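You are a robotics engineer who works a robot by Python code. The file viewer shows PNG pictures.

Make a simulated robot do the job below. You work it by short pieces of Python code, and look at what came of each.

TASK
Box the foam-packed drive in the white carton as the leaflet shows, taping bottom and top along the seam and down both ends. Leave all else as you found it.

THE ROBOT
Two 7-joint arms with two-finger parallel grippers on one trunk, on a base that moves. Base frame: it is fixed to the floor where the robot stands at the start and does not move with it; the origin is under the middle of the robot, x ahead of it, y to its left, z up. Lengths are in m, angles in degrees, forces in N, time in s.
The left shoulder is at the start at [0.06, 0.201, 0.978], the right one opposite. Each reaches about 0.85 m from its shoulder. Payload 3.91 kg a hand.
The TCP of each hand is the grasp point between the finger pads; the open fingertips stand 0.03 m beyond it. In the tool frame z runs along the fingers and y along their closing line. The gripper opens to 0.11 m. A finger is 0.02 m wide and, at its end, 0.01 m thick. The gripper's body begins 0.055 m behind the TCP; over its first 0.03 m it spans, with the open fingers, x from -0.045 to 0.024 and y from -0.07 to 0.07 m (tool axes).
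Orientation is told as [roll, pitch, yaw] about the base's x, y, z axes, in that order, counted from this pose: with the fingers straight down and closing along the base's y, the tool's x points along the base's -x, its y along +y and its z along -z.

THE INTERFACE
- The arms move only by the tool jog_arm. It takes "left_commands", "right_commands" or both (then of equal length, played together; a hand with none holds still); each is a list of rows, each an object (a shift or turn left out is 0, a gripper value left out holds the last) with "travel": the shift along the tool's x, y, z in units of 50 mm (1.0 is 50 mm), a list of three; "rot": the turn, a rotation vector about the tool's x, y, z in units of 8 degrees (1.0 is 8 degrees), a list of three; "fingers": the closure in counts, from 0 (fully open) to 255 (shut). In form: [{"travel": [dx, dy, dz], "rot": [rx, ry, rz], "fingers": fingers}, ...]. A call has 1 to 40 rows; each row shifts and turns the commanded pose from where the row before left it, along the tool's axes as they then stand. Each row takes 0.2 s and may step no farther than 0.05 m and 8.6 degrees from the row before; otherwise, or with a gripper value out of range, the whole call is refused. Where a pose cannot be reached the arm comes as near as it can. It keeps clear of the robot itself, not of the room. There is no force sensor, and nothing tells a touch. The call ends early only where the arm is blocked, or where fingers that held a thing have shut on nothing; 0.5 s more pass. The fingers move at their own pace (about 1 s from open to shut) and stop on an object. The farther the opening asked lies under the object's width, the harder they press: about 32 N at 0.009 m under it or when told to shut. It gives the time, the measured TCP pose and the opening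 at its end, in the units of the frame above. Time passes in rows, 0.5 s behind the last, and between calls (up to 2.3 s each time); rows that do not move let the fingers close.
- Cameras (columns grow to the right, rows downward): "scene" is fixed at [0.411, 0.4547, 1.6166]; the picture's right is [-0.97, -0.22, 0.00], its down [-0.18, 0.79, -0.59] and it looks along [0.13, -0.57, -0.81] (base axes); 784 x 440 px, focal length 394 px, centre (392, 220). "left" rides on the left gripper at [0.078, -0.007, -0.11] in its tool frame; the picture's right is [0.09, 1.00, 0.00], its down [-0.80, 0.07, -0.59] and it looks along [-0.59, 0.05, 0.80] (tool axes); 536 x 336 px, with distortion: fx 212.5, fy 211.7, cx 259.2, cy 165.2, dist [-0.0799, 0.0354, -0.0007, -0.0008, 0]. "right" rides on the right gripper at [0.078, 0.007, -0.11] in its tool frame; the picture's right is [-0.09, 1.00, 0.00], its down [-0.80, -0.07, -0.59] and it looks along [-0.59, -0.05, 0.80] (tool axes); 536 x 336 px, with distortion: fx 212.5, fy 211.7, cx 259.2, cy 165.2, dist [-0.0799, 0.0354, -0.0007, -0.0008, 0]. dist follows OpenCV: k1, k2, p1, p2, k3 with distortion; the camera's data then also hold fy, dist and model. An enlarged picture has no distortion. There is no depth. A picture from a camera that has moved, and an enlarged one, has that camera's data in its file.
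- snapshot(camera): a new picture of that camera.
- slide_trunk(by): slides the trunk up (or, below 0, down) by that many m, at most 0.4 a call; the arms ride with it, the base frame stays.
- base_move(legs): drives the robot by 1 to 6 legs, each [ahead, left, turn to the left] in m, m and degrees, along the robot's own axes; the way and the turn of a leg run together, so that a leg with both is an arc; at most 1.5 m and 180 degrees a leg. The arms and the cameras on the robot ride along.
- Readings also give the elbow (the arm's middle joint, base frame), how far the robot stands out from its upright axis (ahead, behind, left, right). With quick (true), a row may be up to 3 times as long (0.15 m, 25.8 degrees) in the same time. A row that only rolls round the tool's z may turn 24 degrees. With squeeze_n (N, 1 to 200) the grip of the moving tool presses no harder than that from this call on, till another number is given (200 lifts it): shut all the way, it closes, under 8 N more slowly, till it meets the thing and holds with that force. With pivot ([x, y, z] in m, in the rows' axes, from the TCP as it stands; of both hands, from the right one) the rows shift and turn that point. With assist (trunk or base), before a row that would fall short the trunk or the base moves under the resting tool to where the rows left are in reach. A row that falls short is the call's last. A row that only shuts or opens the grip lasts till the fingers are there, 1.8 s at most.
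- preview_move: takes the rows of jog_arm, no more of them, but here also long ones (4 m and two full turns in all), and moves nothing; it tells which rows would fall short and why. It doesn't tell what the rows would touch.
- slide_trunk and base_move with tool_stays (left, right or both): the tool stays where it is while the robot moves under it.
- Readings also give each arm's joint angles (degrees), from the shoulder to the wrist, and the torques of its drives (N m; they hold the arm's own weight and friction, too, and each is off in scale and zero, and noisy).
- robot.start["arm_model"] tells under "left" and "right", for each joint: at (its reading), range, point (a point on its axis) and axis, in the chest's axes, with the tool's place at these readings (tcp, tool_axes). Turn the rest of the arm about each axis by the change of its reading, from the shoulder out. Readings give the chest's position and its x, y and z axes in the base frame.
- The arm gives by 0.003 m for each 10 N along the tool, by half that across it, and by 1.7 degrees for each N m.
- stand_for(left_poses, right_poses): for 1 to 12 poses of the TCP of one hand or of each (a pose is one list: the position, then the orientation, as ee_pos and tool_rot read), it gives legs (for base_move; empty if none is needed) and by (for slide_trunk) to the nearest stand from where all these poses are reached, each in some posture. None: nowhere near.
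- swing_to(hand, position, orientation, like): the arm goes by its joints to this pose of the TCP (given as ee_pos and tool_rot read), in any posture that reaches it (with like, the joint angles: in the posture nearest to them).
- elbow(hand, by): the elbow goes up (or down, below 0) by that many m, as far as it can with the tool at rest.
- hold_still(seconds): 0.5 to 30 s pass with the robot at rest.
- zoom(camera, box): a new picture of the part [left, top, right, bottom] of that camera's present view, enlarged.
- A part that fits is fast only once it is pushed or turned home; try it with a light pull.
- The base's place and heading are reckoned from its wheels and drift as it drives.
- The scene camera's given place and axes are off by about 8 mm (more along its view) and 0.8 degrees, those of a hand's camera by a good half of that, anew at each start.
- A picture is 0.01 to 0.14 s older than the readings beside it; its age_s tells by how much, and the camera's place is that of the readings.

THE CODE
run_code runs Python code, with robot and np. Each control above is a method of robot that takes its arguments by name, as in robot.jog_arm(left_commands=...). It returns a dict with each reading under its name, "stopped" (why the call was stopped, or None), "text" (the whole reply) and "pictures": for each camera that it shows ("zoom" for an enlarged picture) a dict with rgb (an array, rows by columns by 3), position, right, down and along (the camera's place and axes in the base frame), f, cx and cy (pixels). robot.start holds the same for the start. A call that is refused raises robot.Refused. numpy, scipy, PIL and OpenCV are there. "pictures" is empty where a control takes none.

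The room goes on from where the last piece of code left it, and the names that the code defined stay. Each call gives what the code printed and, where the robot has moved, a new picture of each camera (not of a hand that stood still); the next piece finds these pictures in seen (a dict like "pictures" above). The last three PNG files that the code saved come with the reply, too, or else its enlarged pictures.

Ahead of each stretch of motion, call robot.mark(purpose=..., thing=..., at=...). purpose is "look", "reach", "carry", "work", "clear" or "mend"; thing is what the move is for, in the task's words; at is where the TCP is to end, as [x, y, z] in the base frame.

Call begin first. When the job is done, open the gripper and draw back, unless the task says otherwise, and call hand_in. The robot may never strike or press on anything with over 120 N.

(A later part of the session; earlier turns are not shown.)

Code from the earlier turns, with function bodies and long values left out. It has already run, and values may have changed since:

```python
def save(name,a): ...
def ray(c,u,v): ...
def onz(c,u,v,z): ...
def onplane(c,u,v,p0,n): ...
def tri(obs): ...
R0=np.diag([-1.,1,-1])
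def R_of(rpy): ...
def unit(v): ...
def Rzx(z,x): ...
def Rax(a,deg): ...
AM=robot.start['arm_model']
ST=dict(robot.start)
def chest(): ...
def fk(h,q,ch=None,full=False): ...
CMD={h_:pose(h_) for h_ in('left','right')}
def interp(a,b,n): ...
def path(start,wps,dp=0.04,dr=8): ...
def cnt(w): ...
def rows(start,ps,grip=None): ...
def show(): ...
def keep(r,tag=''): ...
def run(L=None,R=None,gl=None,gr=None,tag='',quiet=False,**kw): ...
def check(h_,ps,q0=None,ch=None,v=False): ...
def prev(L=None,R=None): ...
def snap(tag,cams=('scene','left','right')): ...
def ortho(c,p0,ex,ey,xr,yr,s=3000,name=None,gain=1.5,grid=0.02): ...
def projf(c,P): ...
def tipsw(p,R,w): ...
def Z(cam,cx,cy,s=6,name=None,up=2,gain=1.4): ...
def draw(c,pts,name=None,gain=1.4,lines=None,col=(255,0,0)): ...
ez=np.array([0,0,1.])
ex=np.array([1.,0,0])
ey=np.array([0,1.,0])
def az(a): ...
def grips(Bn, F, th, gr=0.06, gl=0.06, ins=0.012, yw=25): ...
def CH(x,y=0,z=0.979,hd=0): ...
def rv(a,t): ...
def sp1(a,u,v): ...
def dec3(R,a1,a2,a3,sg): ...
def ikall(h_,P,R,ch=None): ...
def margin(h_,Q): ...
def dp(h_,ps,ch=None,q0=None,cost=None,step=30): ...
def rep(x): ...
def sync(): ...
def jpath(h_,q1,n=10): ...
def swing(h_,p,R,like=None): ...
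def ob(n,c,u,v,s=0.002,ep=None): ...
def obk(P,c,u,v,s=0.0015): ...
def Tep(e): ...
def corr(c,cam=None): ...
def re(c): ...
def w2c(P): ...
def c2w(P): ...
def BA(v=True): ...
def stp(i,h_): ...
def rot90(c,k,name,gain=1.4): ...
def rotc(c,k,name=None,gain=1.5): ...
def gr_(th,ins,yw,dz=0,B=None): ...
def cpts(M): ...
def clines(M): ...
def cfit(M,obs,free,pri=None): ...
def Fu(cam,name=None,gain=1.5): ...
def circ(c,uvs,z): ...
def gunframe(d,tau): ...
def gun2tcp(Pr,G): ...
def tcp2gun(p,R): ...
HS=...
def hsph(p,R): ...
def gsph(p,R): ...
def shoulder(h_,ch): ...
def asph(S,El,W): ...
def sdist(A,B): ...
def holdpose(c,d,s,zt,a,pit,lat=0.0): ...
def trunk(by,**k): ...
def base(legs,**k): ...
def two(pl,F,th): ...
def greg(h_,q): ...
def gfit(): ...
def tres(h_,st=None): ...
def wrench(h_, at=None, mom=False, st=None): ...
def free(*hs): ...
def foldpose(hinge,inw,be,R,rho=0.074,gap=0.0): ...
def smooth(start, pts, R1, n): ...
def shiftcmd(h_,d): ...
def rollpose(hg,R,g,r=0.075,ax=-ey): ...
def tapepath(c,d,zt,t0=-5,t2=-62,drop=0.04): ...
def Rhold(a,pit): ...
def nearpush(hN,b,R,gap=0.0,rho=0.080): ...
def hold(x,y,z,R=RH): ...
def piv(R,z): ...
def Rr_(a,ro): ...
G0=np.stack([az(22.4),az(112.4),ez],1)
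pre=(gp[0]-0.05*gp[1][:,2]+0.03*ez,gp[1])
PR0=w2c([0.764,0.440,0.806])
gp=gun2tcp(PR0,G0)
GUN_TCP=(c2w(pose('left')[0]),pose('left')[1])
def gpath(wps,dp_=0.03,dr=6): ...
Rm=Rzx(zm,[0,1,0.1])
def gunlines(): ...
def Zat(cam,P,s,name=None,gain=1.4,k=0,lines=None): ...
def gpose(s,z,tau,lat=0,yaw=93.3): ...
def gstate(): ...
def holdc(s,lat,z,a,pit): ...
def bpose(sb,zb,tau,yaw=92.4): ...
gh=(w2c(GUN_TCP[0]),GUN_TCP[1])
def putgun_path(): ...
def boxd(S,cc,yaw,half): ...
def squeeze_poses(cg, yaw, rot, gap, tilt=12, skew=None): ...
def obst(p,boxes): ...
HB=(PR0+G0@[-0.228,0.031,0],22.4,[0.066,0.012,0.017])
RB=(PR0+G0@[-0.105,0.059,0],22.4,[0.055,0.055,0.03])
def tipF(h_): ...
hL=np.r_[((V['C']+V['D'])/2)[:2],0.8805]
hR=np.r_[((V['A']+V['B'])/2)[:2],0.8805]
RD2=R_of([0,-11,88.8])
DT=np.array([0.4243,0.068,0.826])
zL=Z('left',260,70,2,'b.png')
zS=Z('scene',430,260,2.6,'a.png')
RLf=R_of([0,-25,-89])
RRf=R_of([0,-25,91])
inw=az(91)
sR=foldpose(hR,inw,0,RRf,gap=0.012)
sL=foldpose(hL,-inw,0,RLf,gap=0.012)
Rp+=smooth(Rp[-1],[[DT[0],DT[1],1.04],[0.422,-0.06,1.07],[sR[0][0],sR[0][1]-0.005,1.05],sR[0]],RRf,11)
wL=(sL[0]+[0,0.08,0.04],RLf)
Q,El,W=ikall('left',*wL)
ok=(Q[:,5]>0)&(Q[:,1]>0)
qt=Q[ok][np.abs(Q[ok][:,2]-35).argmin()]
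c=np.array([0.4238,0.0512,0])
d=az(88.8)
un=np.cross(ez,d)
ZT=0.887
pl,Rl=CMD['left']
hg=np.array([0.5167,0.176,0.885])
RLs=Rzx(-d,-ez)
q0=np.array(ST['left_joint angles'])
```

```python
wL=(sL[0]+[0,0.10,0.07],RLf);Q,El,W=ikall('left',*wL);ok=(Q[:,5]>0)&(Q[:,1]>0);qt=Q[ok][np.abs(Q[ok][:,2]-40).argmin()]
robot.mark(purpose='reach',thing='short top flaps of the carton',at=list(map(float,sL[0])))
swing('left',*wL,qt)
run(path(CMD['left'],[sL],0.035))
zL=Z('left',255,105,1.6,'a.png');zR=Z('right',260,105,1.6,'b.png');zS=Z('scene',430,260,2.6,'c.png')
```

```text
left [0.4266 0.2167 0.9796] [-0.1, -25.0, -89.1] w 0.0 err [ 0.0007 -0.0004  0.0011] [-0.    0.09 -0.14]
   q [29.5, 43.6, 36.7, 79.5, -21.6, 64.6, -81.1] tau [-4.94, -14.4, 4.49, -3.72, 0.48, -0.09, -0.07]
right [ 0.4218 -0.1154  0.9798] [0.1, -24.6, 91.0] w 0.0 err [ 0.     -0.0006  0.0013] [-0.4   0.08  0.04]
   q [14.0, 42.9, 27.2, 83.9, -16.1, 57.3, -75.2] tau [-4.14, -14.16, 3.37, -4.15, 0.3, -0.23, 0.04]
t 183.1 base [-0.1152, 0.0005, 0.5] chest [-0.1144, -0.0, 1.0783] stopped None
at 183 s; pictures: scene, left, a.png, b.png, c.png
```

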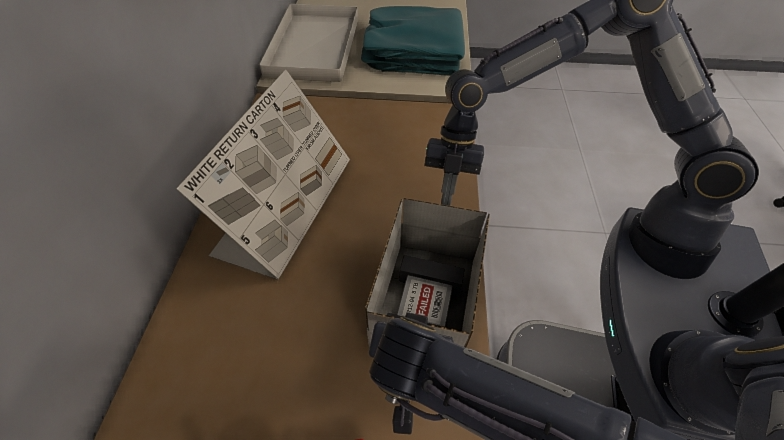

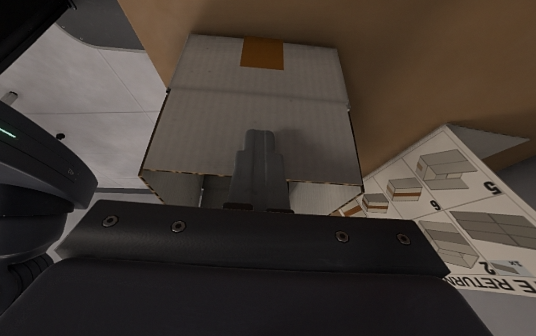

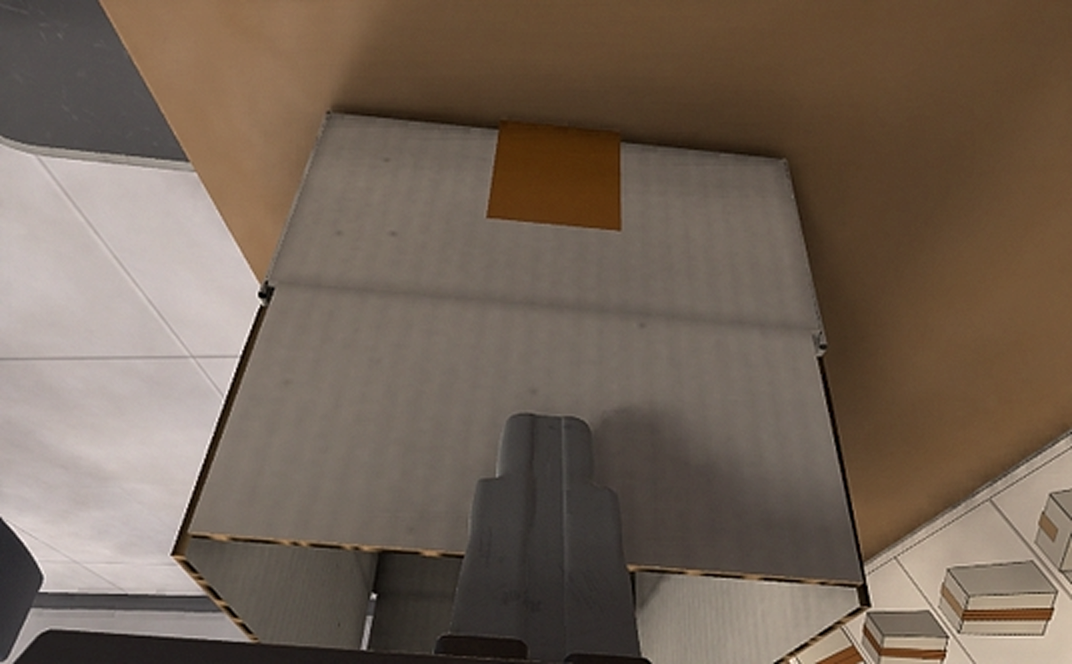

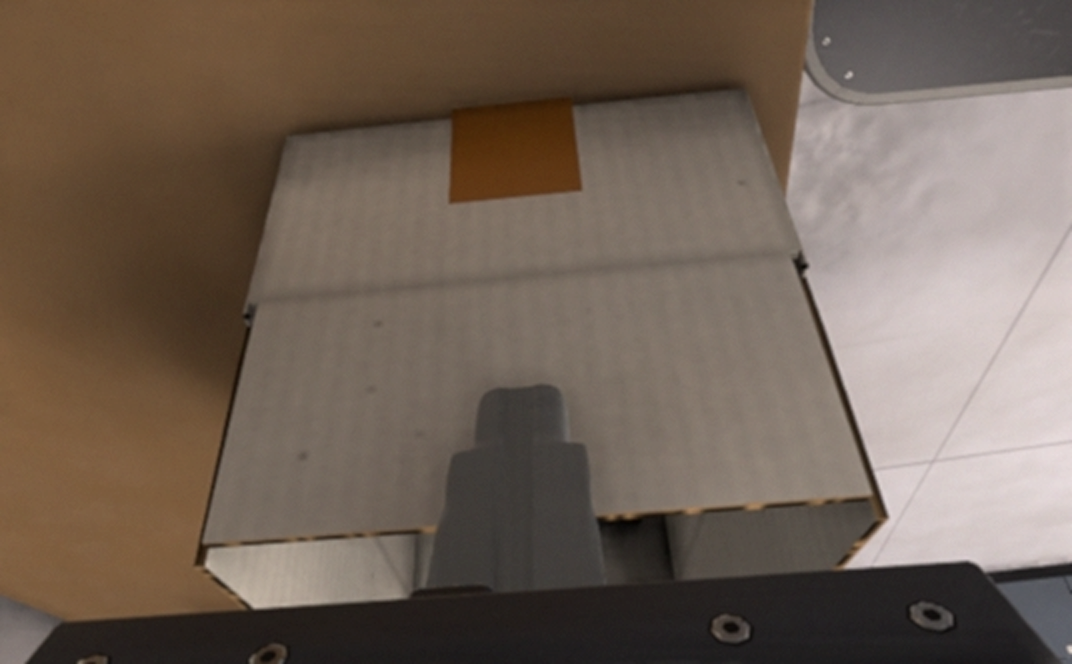

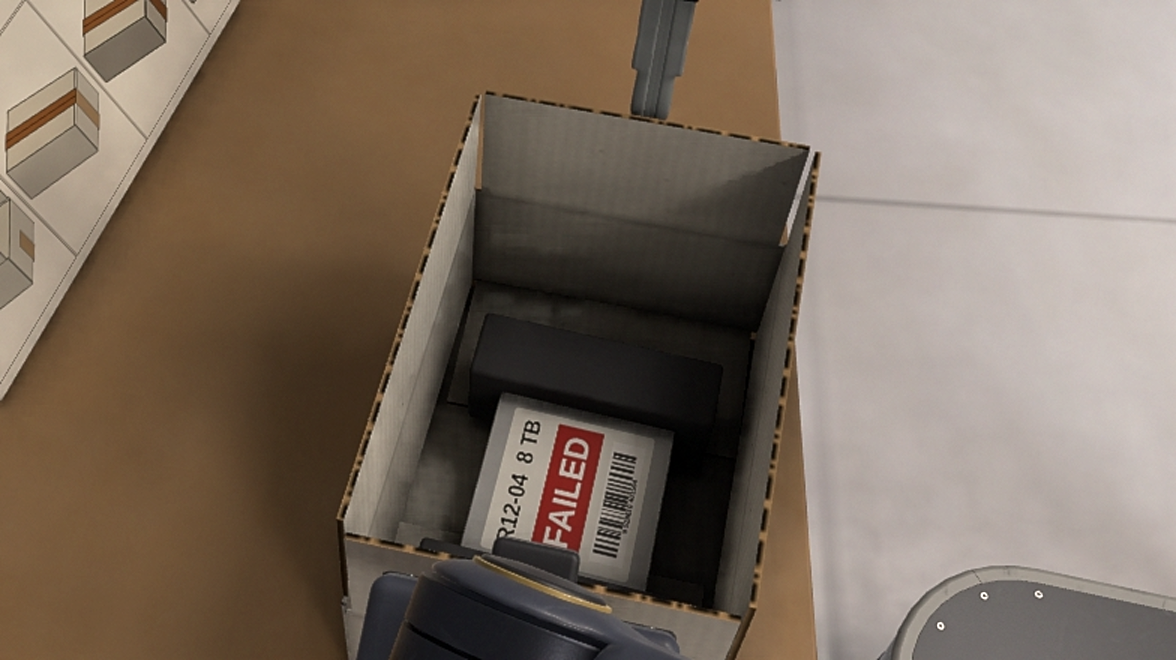

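```python
import inspect
show()
print(hL,hR,inw,RLf,RRf,c,d,un,ZT,RLs)
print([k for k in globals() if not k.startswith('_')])
Zat('scene',[0.42,0.05,0.9],3,'a.png')
save('b.png',robot.snapshot(camera='left')['pictures']['left']['rgb']);save('c.png',robot.snapshot(camera='scene')['pictures']['scene']['rgb'])
```

```text
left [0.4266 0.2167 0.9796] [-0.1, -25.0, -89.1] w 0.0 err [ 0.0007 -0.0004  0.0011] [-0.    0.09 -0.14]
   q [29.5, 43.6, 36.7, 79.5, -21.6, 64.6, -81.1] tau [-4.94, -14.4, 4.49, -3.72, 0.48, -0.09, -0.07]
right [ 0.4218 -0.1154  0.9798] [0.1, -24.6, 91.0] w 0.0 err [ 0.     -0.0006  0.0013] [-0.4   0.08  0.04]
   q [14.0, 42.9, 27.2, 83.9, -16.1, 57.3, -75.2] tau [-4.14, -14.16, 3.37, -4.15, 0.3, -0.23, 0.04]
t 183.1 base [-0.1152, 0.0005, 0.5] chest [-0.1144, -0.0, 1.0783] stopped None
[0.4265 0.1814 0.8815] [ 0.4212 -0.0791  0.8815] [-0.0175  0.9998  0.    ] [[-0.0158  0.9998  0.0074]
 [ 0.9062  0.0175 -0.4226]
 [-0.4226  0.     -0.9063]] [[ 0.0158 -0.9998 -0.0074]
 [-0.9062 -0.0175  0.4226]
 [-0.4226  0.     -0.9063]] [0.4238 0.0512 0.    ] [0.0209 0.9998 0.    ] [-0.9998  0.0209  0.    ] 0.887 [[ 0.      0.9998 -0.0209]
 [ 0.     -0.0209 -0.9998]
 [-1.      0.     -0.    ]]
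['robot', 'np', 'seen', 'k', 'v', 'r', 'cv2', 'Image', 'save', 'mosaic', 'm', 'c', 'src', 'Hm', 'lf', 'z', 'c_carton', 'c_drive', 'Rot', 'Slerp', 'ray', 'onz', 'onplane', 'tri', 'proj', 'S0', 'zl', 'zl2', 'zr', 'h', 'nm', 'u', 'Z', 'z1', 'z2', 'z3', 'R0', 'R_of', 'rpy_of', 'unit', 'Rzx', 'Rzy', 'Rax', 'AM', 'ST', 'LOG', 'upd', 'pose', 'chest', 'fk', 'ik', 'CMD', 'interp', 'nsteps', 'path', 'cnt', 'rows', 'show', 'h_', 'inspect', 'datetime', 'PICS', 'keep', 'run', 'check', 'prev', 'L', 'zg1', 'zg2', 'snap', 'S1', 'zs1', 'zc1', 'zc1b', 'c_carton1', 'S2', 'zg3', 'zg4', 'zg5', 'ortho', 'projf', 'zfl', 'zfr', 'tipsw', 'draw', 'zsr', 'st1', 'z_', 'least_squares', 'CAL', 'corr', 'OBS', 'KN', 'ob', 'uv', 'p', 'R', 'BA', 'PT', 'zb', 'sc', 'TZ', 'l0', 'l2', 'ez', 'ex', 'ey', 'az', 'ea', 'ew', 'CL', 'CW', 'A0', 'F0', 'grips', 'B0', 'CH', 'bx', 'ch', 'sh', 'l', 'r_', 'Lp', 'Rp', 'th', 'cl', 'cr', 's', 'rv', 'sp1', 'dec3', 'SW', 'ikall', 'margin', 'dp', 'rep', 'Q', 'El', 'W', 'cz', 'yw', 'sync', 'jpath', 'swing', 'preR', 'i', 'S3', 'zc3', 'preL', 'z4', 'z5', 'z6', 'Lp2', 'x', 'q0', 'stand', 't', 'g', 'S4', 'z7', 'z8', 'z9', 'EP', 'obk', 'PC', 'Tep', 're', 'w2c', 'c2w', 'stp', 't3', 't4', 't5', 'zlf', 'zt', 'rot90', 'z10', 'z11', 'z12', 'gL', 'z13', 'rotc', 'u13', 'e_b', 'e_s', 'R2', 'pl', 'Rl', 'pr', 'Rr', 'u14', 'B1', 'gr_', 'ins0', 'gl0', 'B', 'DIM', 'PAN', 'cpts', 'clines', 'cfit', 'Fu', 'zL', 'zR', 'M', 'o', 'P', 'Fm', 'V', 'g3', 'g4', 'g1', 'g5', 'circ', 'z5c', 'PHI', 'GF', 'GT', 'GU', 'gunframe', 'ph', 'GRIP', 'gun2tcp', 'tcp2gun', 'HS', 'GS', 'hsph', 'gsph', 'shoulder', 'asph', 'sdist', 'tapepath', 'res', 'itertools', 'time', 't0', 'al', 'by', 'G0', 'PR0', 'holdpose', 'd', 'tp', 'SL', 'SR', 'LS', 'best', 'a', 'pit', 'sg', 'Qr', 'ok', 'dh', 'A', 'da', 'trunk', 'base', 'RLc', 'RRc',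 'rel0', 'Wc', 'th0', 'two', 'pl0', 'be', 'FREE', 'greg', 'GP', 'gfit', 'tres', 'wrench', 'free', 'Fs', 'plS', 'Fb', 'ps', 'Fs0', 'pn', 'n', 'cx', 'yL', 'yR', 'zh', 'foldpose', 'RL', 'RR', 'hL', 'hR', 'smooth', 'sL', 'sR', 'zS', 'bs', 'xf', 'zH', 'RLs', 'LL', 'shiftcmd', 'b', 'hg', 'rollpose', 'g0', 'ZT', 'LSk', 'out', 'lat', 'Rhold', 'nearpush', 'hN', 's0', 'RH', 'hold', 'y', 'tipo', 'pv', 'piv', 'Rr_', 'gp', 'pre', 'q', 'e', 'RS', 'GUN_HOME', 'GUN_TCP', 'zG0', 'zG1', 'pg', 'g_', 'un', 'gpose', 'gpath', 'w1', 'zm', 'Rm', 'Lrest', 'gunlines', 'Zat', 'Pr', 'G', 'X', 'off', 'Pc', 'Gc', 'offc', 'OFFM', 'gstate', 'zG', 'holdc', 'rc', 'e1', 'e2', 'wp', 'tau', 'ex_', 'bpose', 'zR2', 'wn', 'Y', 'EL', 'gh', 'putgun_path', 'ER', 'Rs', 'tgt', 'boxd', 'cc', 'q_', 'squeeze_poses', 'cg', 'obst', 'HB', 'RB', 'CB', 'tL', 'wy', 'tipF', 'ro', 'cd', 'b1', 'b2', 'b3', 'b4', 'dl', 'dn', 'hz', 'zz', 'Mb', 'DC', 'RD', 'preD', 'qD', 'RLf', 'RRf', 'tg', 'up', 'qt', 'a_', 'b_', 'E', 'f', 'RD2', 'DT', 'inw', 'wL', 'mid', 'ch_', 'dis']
at 183 s; pictures: a.png, b.png, c.png
```

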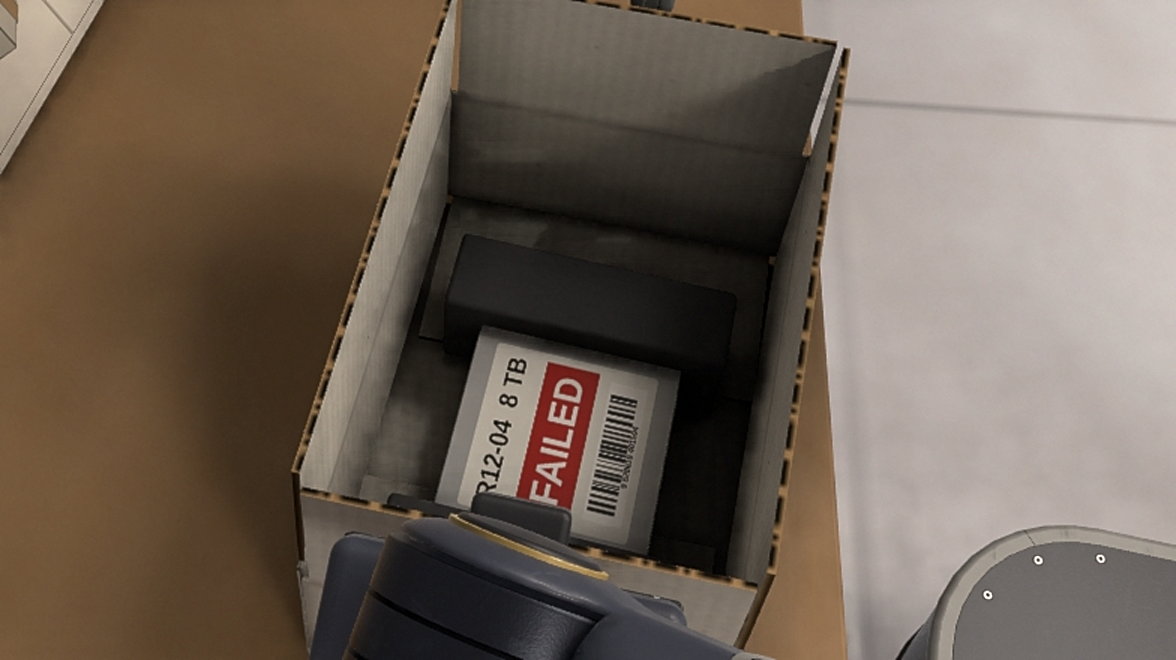

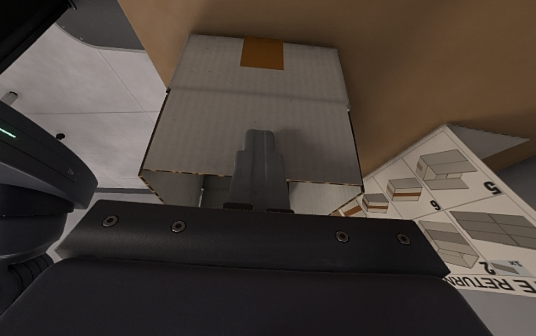

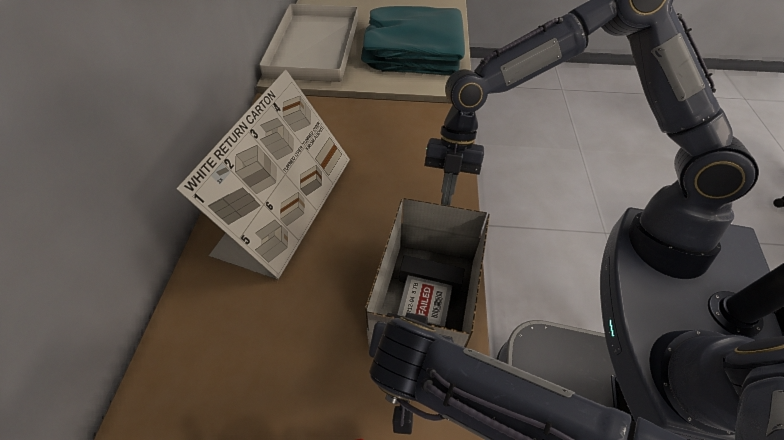

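```python
bs=[0,14,30,46,62,78,92,104,113]
L=[foldpose(hL,-inw,b,RLf) for b in bs];R=[foldpose(hR,inw,b,RRf) for b in bs]
print(L[-1][0],R[-1][0],sdist(hsph(*L[-1]),hsph(*R[-1])))
t=prev(L,R);print(t)
if 'every' in t:
    robot.mark(purpose='work',thing='short top flaps of the white carton',at=[float(x) for x in R[-1][0]])
    run(L,R);print(tipF('left'),tipF('right'))
    Zat('scene',[0.42,0.05,0.9],3,'a.png')
```

```text
[0.4273 0.1345 0.8937] [ 0.4203 -0.0322  0.8937] 0.1184224892340048
every row is in reach
left [0.4276 0.1318 0.8958] [0.1, -25.4, -89.3] w 0.0 err [ 0.0003 -0.0027  0.0021] [-0.4  -0.1  -0.26]
   q [21.3, 53.3, 31.9, 84.3, -26.2, 49.7, -73.1] tau [-3.27, -14.46, 2.66, -1.62, -0.16, 0.45, 0.05]
right [ 0.4191 -0.0331  0.896 ] [0.0, -25.3, 90.9] w 0.0 err [-0.0012 -0.0009  0.0023] [ 0.3  0.  -0.1]
   q [6.0, 54.9, 23.4, 84.8, -20.1, 43.8, -68.0] tau [-2.94, -13.92, 1.62, -3.15, -0.21, 0.18, 0.03]
t 185.4 base [-0.1152, 0.0005, 0.5] chest [-0.1144, 0.0001, 1.0783] stopped None
[ 1.62 -3.    3.29] [0.04 3.09 2.88]
at 185 s; pictures: scene, right, left, a.png
```

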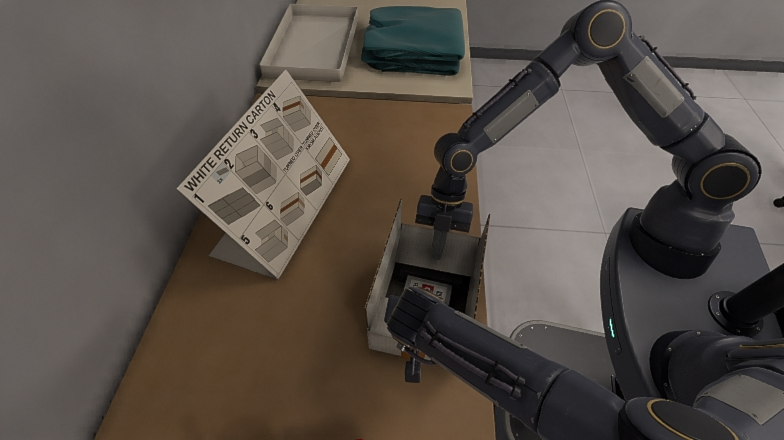

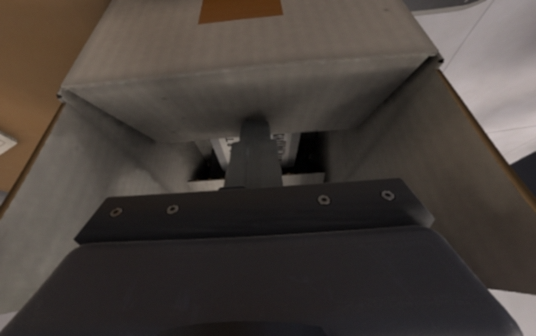

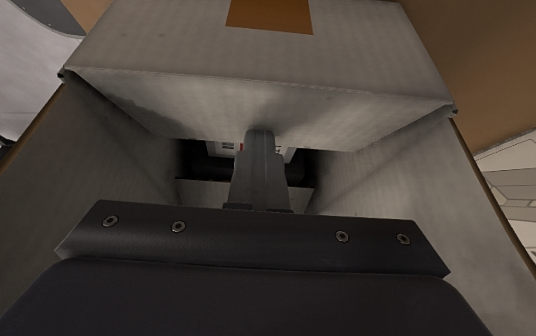

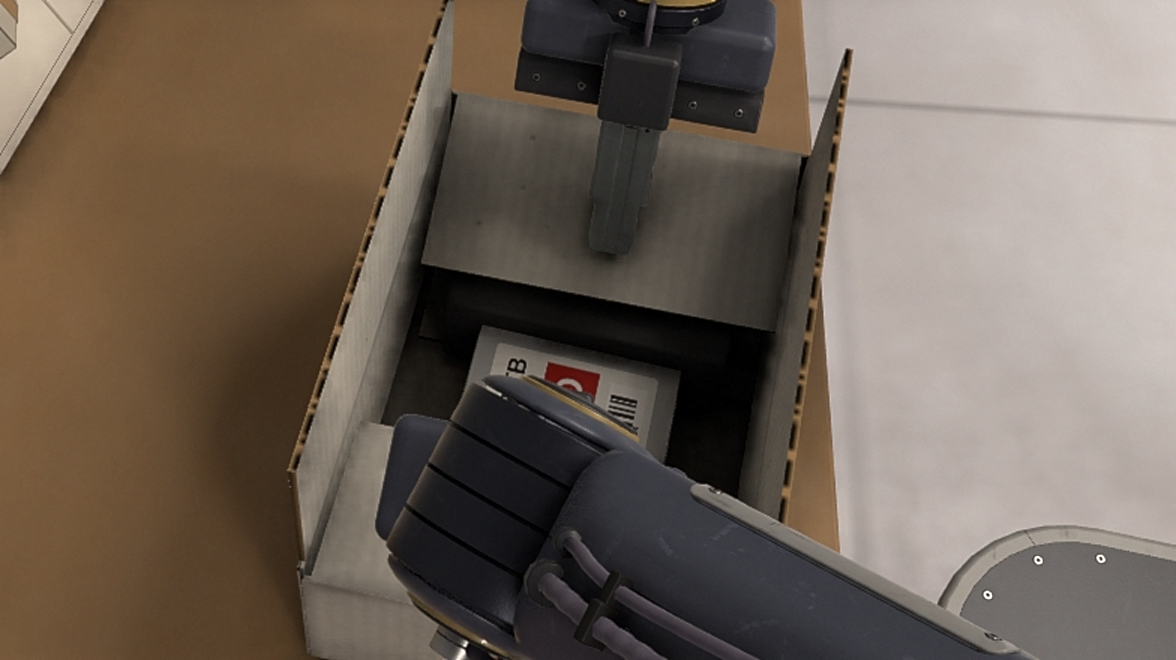

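```python
print(HS.round(3));print(gsph(*gh).round(3));print(gh,gp,pre,GUN_TCP,PR0,G0)
hg=np.array([0.5167,0.176,0.885])
preF=(hg+0.075*ez+0.05*d,RLs)
for p_ in [preF]+[rollpose(hg,RLs,g,ax=-d) for g in(0,25,50,73)]: print(sdist(hsph(*p_),gsph(*gh)))
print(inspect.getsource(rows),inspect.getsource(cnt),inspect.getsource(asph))
```

```text
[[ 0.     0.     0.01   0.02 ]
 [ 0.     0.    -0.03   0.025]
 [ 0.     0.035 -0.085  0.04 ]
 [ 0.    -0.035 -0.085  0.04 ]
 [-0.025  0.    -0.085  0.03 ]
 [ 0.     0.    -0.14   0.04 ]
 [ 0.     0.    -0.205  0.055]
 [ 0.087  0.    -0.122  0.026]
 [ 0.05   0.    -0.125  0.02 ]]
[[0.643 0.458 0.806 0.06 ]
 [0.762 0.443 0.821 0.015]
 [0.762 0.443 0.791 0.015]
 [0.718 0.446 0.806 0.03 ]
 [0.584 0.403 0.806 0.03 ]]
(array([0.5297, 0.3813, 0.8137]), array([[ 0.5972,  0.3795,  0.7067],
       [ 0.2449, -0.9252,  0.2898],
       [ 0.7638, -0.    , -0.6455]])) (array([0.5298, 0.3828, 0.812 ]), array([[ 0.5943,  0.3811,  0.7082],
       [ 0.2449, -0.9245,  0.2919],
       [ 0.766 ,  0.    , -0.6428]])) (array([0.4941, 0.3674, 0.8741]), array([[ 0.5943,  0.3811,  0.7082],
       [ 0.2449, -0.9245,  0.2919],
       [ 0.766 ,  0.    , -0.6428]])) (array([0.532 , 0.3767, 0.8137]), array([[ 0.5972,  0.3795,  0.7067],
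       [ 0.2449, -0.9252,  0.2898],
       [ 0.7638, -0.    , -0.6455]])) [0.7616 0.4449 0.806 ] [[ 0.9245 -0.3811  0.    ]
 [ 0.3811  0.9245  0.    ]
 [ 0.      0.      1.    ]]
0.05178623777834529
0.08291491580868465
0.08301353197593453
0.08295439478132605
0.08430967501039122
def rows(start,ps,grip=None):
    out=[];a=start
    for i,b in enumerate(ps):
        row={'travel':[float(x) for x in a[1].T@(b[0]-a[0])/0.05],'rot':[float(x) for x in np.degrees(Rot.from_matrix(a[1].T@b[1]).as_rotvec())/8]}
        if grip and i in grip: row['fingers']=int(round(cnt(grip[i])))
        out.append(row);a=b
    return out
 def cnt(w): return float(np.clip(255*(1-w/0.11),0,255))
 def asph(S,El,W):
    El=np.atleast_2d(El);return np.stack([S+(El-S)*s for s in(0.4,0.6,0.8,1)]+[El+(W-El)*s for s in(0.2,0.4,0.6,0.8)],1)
at 185 s; pictures: none, as the robot has not moved
```

```python
pl,Rl=CMD['left'];pr,Rr=CMD['right']
n=13
L=smooth(CMD['left'],[pl+[0,0.0,0.11],[0.425,0.25,1.0],[0.50,0.265,0.965],preF[0]],RLs,n)
Rh=Rax(ez,0.5)@R0
hov=np.array([c[0]-0.037,c[1]-0.0006,0.975])
R=smooth(CMD['right'],[pr+[0,0,0.12],[0.42,0.02,1.0],[0.40,0.05,1.0],hov],Rh,n)
for a_,b_ in zip(L,R): print(a_[0],a_[0]+0.03*a_[1][:,2],'|',b_[0],b_[0]+0.03*b_[1][:,2],round(sdist(hsph(*a_),hsph(*b_)),3))
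t=prev(L,R);print(t)
if 'every' in t:
    robot.mark(purpose='reach',thing='top flaps of the white carton',at=[float(x) for x in hov])
    run(L,R,gl={6:0.03},gr={4:0.11})
    Zat('scene',[0.42,0.05,0.9],3,'a.png')
```

```text
[0.4274 0.1382 0.9236] [0.4276 0.1232 0.8976] | [ 0.4203 -0.0305  0.9261] [ 0.4208 -0.0185  0.8986] 0.12
[0.428  0.1479 0.9464] [0.4282 0.1307 0.9218] | [ 0.42   -0.0258  0.9506] [ 0.4212 -0.0147  0.9227] 0.125
[0.4299 0.1615 0.9629] [0.43   0.1423 0.9399] | [ 0.4194 -0.019   0.9684] [ 0.4211 -0.0088  0.9403] 0.131
[0.4334 0.1773 0.9739] [0.4334 0.1561 0.9527] | [ 0.4183 -0.0106  0.9809] [ 0.4205 -0.0014  0.9524] 0.138
[0.4387 0.1936 0.9803] [0.4387 0.1706 0.961 ] | [ 0.4166 -0.0013  0.9891] [0.4191 0.0068 0.9603] 0.146
[0.446  0.2091 0.9829] [0.4459 0.1845 0.9657] | [0.4144 0.0083 0.9939] [0.417  0.0154 0.9648] 0.153
[0.455  0.2226 0.9825] [0.4548 0.1966 0.9675] | [0.4115 0.0178 0.996 ] [0.4141 0.0238 0.9667] 0.159
[0.4656 0.2332 0.9799] [0.4653 0.206  0.9672] | [0.4081 0.0267 0.996 ] [0.4106 0.0316 0.9665] 0.164
[0.4771 0.2403 0.9759] [0.4768 0.2121 0.9656] | [0.4042 0.0346 0.9944] [0.4065 0.0384 0.9647] 0.168
[0.4891 0.2432 0.9711] [0.4887 0.2142 0.9634] | [0.4    0.0412 0.9915] [0.4018 0.044  0.9616] 0.167
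[0.5005 0.2418 0.9664] [0.5001 0.2123 0.9612] | [0.3955 0.0462 0.9873] [0.3969 0.048  0.9574] 0.164
[0.5105 0.236  0.9625] [0.5099 0.2061 0.9599] | [0.3911 0.0494 0.9819] [0.3918 0.0502 0.9519] 0.159
[0.5177 0.226  0.96  ] [0.5171 0.196  0.96  ] | [0.3868 0.0506 0.975 ] [0.3868 0.0506 0.945 ] 0.15
every row is in reach
left [0.5171 0.225  0.9632] [154.1, -90.0, 114.9] w 0.0298 err [-0.0006 -0.001   0.0032] [ 0.  -0.   0.2]
   q [34.7, 85.8, 58.5, 27.9, 8.0, 97.8, -103.6] tau [-5.96, -18.53, 3.72, -0.31, 1.22, 0.19, -0.02]
right [0.3864 0.0517 0.9751] [-0.3, 0.0, 0.3] w 0.1101 err [-0.0004  0.0011  0.0001] [-0.3 -0.  -0.2]
   q [-36.5, 53.3, -8.7, 75.0, -11.8, 62.9, 37.0] tau [-3.99, -14.03, 0.78, -5.61, 0.01, 0.01, 0.01]
t 189.0 base [-0.1152, 0.0005, 0.5] chest [-0.1141, 0.001, 1.0783] stopped None
at 189 s; pictures: scene, right, left, a.png
```

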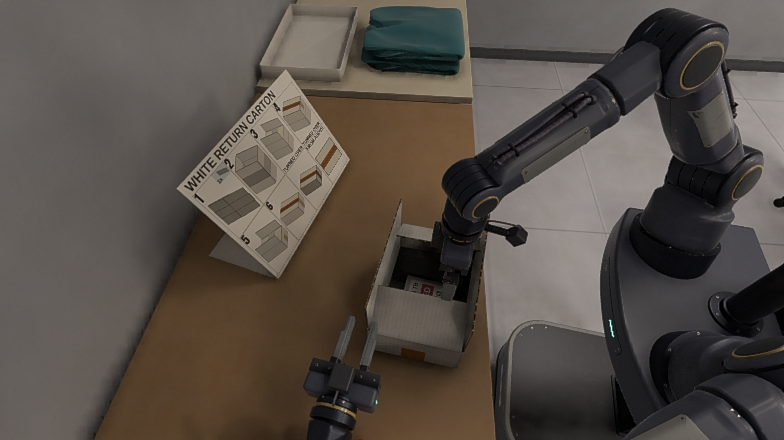

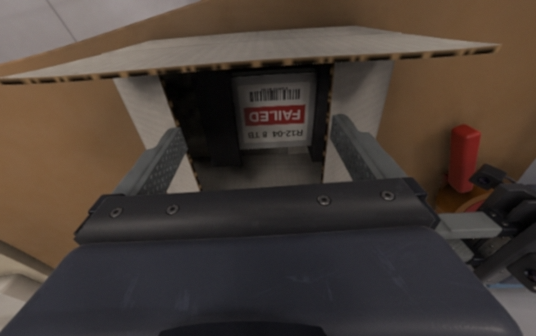

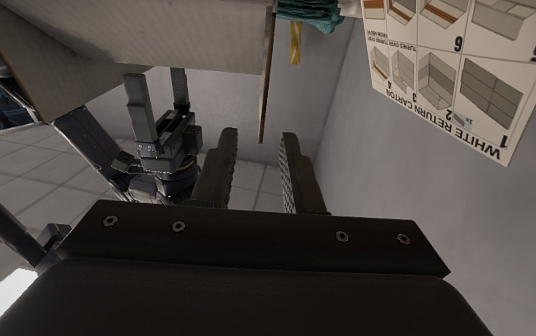

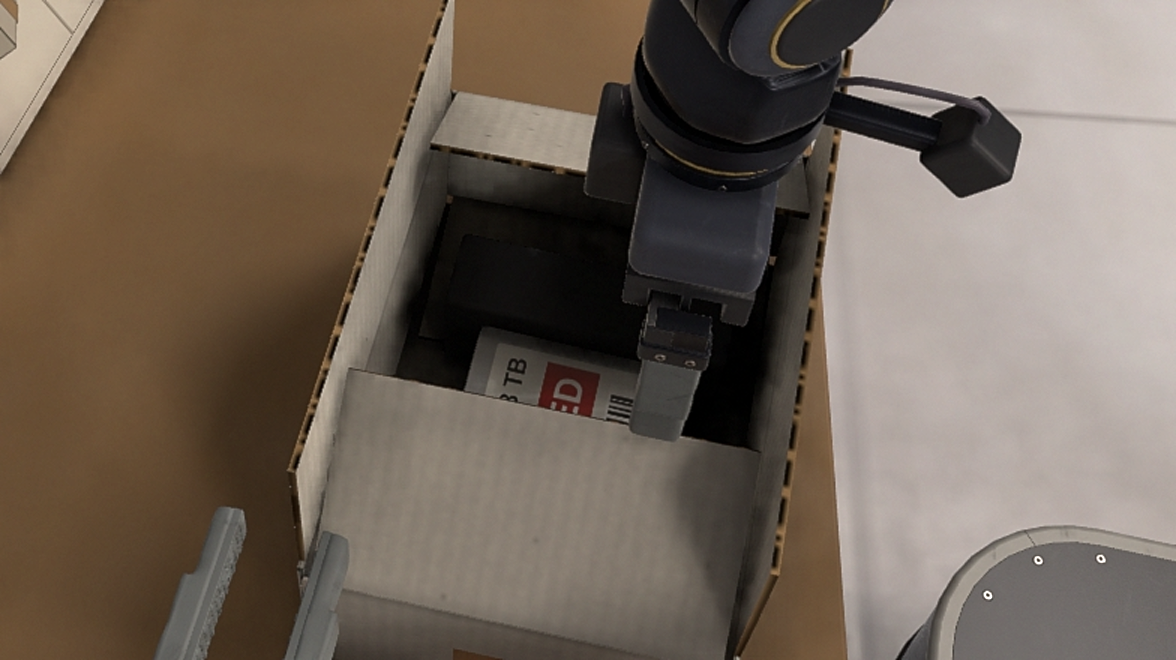

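```python
zS=Zat('scene',[0.42,0.05,0.9],3)
for u,v,x_ in[(348,368,0.5137),(760,451,0.339),(432,145,0.5095),(808,213,0.335)]: print(onplane(zS,u,v,[x_,0,0],ex))
zR=Z('right',260,130,2.5,'a.png');zL=Z('left',262,80,2.2,'b.png')
cr=corr(robot.snapshot(camera='right')['pictures']['right'],'right')
for u,v in[(163,78),(200,190),(332,66),(323,180)]: print(onz(cr,u,v,0.931))
L=path(CMD['left'],[(hg+0.073*ez,RLs)],dp=0.025)+[rollpose(hg,RLs,g,r=0.073,ax=-d) for g in np.linspace(0,73,7)[1:]]
print(prev(L));print(AM['left']['range'])
print(rep(dp('left',L,q0=np.array(ST['left_joint angles']))))
```

```text
[0.5137 0.1148 0.94  ]
[0.339  0.0983 0.9132]
[ 0.5095 -0.0247  0.9091]
[ 0.335  -0.004   0.9451]
[ 0.3441 -0.011   0.931 ]
[ 0.4529 -0.011   0.931 ]
[0.346  0.1076 0.931 ]
[0.4497 0.1108 0.931 ]
every row is in reach
[[-129.0, 129.0], [-84.0, 118.0], [-147.0, 147.0], [2.0, 152.0], [-164.0, 164.0], [-115.0, 115.0], [-172.0, 172.0]]
(np.float64(7.7), array([ 76.,  17.,  58.,  29., 135.,  20.,   5.]), np.float64(12.0), array([  35.,   86.,   59.,   31.,    7.,   95., -104.]), array([  53.,  101.,   89.,   59.,  -29.,   83., -167.]))
at 189 s; pictures: scene, a.png, b.png
```

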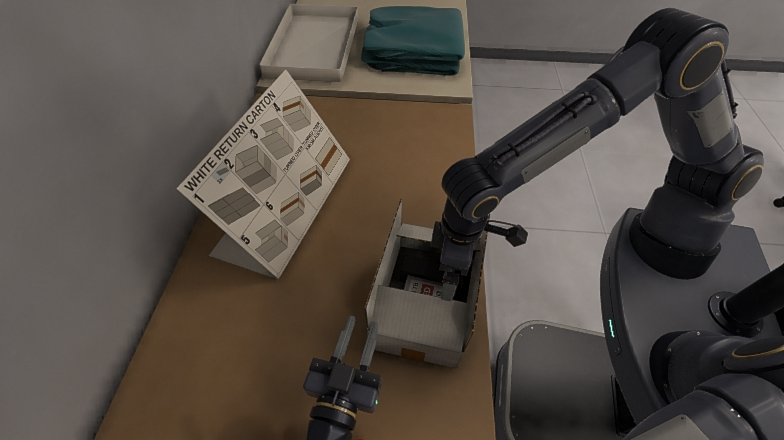

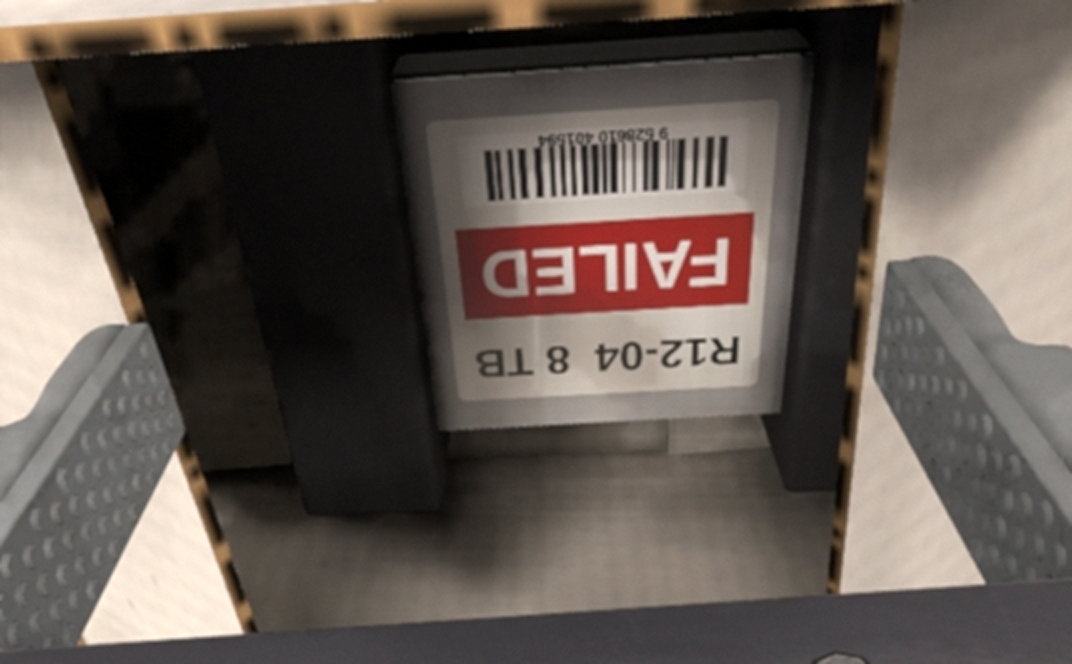

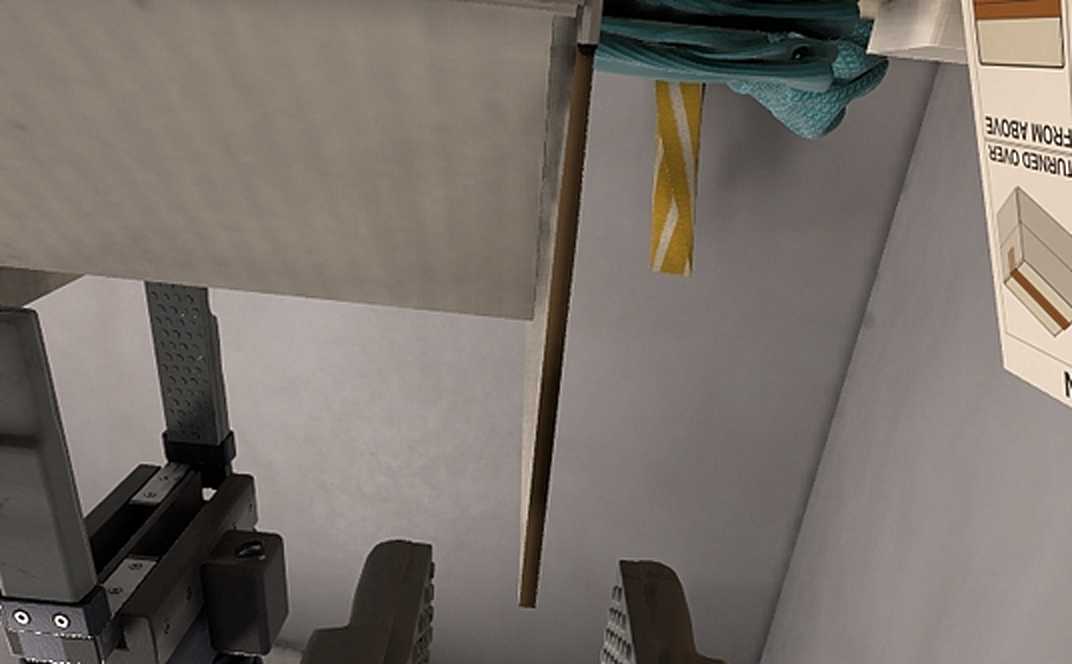

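```python
def oncyl(cam,u,v,h0,ax,r=0.09):
    o,dr_=ray(cam,u,v);ax=unit(ax);P_=np.eye(3)-np.outer(ax,ax);a=P_@dr_;b=P_@(o-h0)
    rt=np.roots([a@a,2*a@b,b@b-r*r]);return [o+dr_*t_ for t_ in sorted(np.real(rt))]
axs=np.cross(inw,ez)
for u,v in[(48,75),(125,290),(240,610)]: print('R',oncyl(zR,u,v,hR,axs)[0])
for u,v in[(888,30),(863,300),(835,585)]: print('L',oncyl(zR,u,v,hL,axs)[0])
for u,v in[(432,147),(808,214)]: print('sR',oncyl(zS,u,v,hR,axs)[0])
for u,v in[(348,368),(760,451)]: print('sL',oncyl(zS,u,v,hL,axs))
def line2(c1,a1,b1,c2,a2,b2):
    o1,d1=ray(c1,*a1);n1=np.cross(d1,ray(c1,*b1)[1]);return onplane(c2,*a2,o1,n1),onplane(c2,*b2,o1,n1)
print(line2(zS,(432,147),(808,214),zR,(48,75),(240,610)));print(line2(zS,(348,368),(760,451),zR,(888,30),(835,585)))
print('far flap',onplane(zL,528,605,[0,0.18,0],ey),onplane(zL,585,50,[0,0.18,0],ey))
```

```text
R [ 0.3424 -0.0097  0.9371]
R [ 0.3745 -0.0092  0.9372]
R [ 0.4425 -0.0081  0.9373]
L [0.3468 0.1068 0.9339]
L [0.3872 0.1078 0.9343]
L [0.448  0.109  0.9345]
sR [ 0.5055 -0.0056  0.9356]
sR [ 0.3339 -0.0093  0.9365]
sL [array([0.5136, 0.1153, 0.9409]), array([0.5199, 0.0949, 0.9001])]
sL [array([0.3419, 0.1121, 0.9407]), array([0.3377, 0.0918, 0.9003])]
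(array([ 0.3433, -0.0119,  0.9322]), array([ 0.4517, -0.0129,  0.9268]))
(array([0.3473, 0.1076, 0.9315]), array([0.4501, 0.1097, 0.9321]))
far flap [0.5167 0.18   0.9689] [0.5167 0.18   0.8824]
at 189 s; pictures: none, as the robot has not moved
```

```python
R=path(CMD['right'],[([0.387,0.0492,0.966],Rh,0.01),([0.387,0.0495,0.954],Rh,0.012),([0.387,0.050,0.9075],Rh,0.024)])
L=interp(CMD['left'],(hg+0.072*ez+[0.0004,0,0],RLs),4)
L+=[L[-1]];R+=[R[-1]]*(len(L)-len(R))
robot.mark(purpose='work',thing='top flaps of the white carton',at=[float(x) for x in R[-1][0]])
run(L,R,gl={4:0.0});print(tipF('left'),tipF('right'))
Zat('scene',[0.42,0.05,0.9],3,'a.png')
```

```text
left [0.5176 0.176  0.9562] [114.9, -89.8, 154.1] w 0.0026 err [ 0.0005  0.     -0.0008] [-0.09 -0.18  0.2 ]
   q [34.9, 85.3, 58.4, 37.9, 8.3, 88.2, -105.1] tau [-6.28, -17.27, 5.01, 0.91, 1.16, 0.85, 0.12]
right [0.3873 0.0496 0.9079] [-0.1, -0.1, 0.4] w 0.1096 err [ 0.0003 -0.0004  0.0004] [-0.1 -0.1 -0.1]
   q [-34.5, 59.1, -9.1, 77.6, -12.3, 54.0, 37.2] tau [-3.45, -13.31, 0.44, -4.15, 0.01, -0.07, 0.05]
t 190.6 base [-0.1151, 0.0004, 0.5] chest [-0.1141, 0.001, 1.0783] stopped None
[ 2.46  0.82 -0.39] [-0.05 -0.12  3.72]
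at 191 s; pictures: scene, right, left, a.png
```

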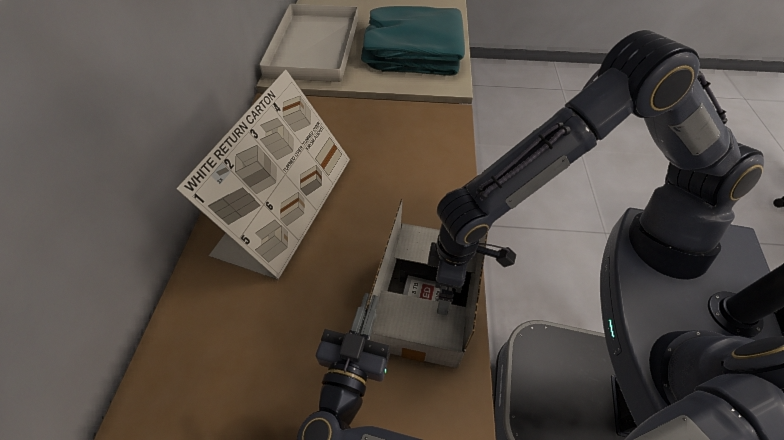

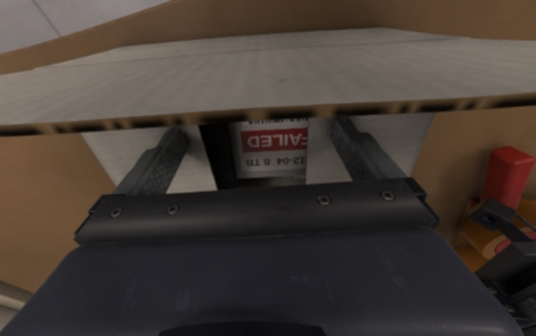

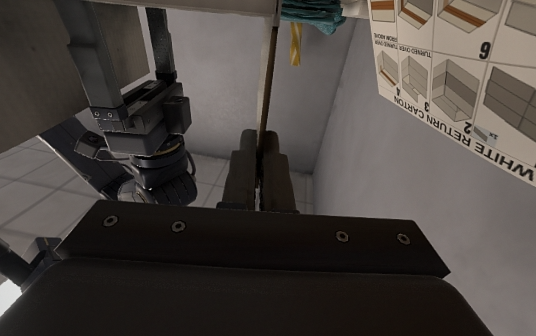

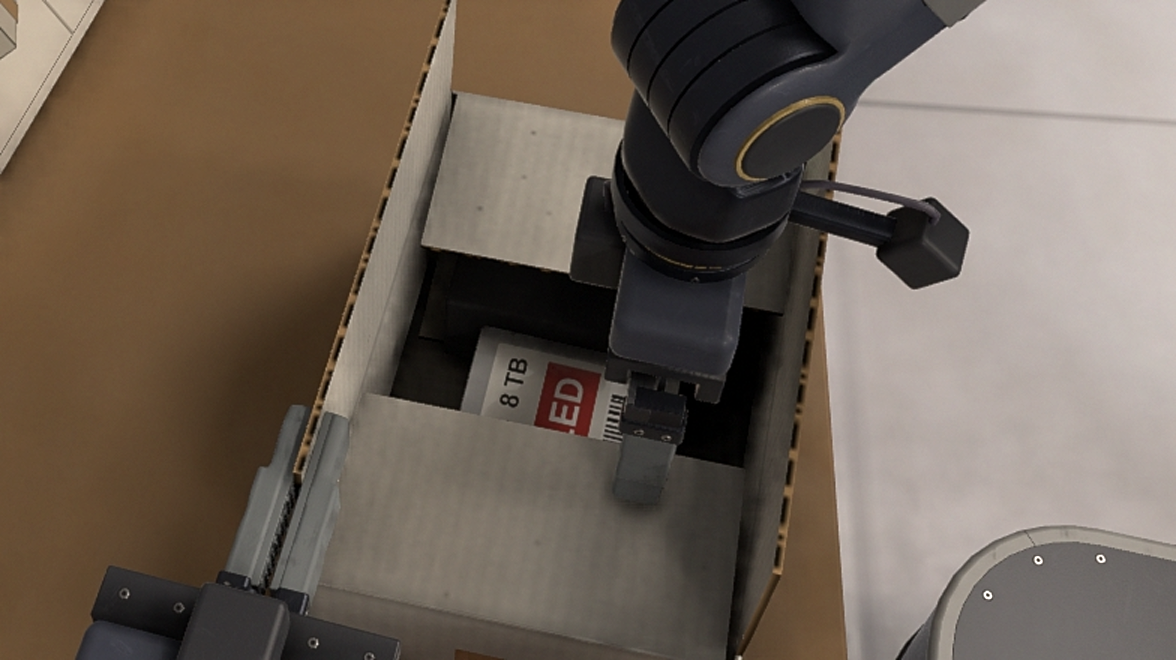

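```python
hg2=hg+[0.0004,0,0]
L=[rollpose(hg2,RLs,g,r=0.072,ax=-d) for g in np.linspace(0,73,7)[1:]]
t=prev(L);print(t)
if 'every' in t:
    robot.mark(purpose='work',thing='far long top flap of the white carton',at=[float(x) for x in L[-1][0]])
    run(L);print(tipF('left'),tipF('right'))
    zS=Zat('scene',[0.42,0.05,0.9],2.8,'a.png')
```

```text
every row is in reach
Traceback (most recent call last):
  File "code112", line 6, in <module>
    run(L);print(tipF('left'),tipF('right'))
    ~~~^^^
  File "code8", line 15, in run
    r=upd(robot.jog_arm(**{h_+'_commands':RW[h_][i:i+sz] for h_ in RW},**kw))
          ~~~~~~~~~~~~~^^^^^^^^^^^^^^^^^^^^^^^^^^^^^^^^^^^^^^^^^^^^^^^^^^^^^
Refused: row 1 steps farther than a row can; nothing moved
at 191 s; pictures: scene
```

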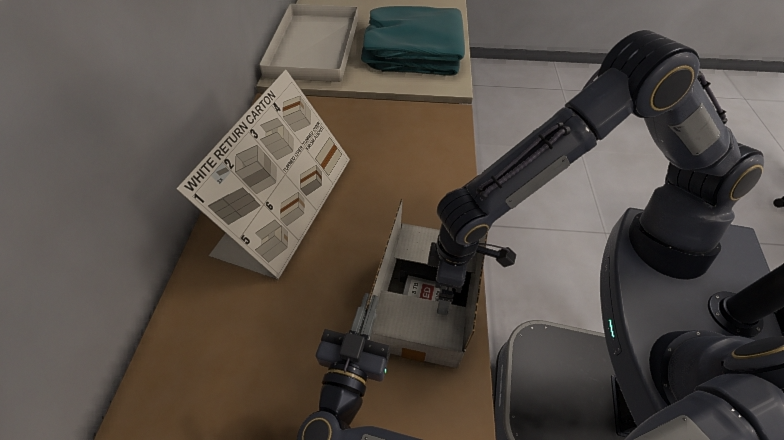

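```python
L=[rollpose(hg2,RLs,g,r=0.072,ax=-d) for g in np.linspace(0,73,10)[1:]]
t=prev(L);print(t)
if 'every' in t:
    robot.mark(purpose='work',thing='far long top flap of the white carton',at=[float(x) for x in L[-1][0]])
    run(L);print(tipF('left'),tipF('right'))
    zS=Zat('scene',[0.42,0.05,0.9],2.8,'a.png')
```

```text
every row is in reach
left [0.4484 0.1765 0.9061] [89.9, -17.7, 178.8] w 0.0026 err [ 0.0001 -0.0009  0.    ] [ 0.11  0.7  -0.03]
   q [51.8, 95.3, 78.5, 59.3, -17.3, 79.9, -171.7] tau [-5.42, -15.03, 6.91, 2.83, 1.4, -0.05, -0.47]
right [0.3874 0.0495 0.9078] [-0.1, -0.1, 0.4] w 0.1096 err [ 0.0004 -0.0005  0.0003] [-0.1 -0.1 -0.1]
   q [-34.4, 59.2, -9.1, 77.5, -12.2, 54.0, 37.2] tau [-3.85, -13.13, 0.52, -4.18, 0.02, 0.12, 0.04]
t 192.9 base [-0.1152, 0.0005, 0.5] chest [-0.1146, 0.0023, 1.0781] stopped None
[-1.33  0.94 -0.8 ] [0.54 0.06 3.11]
at 193 s; pictures: scene, left, a.png
```

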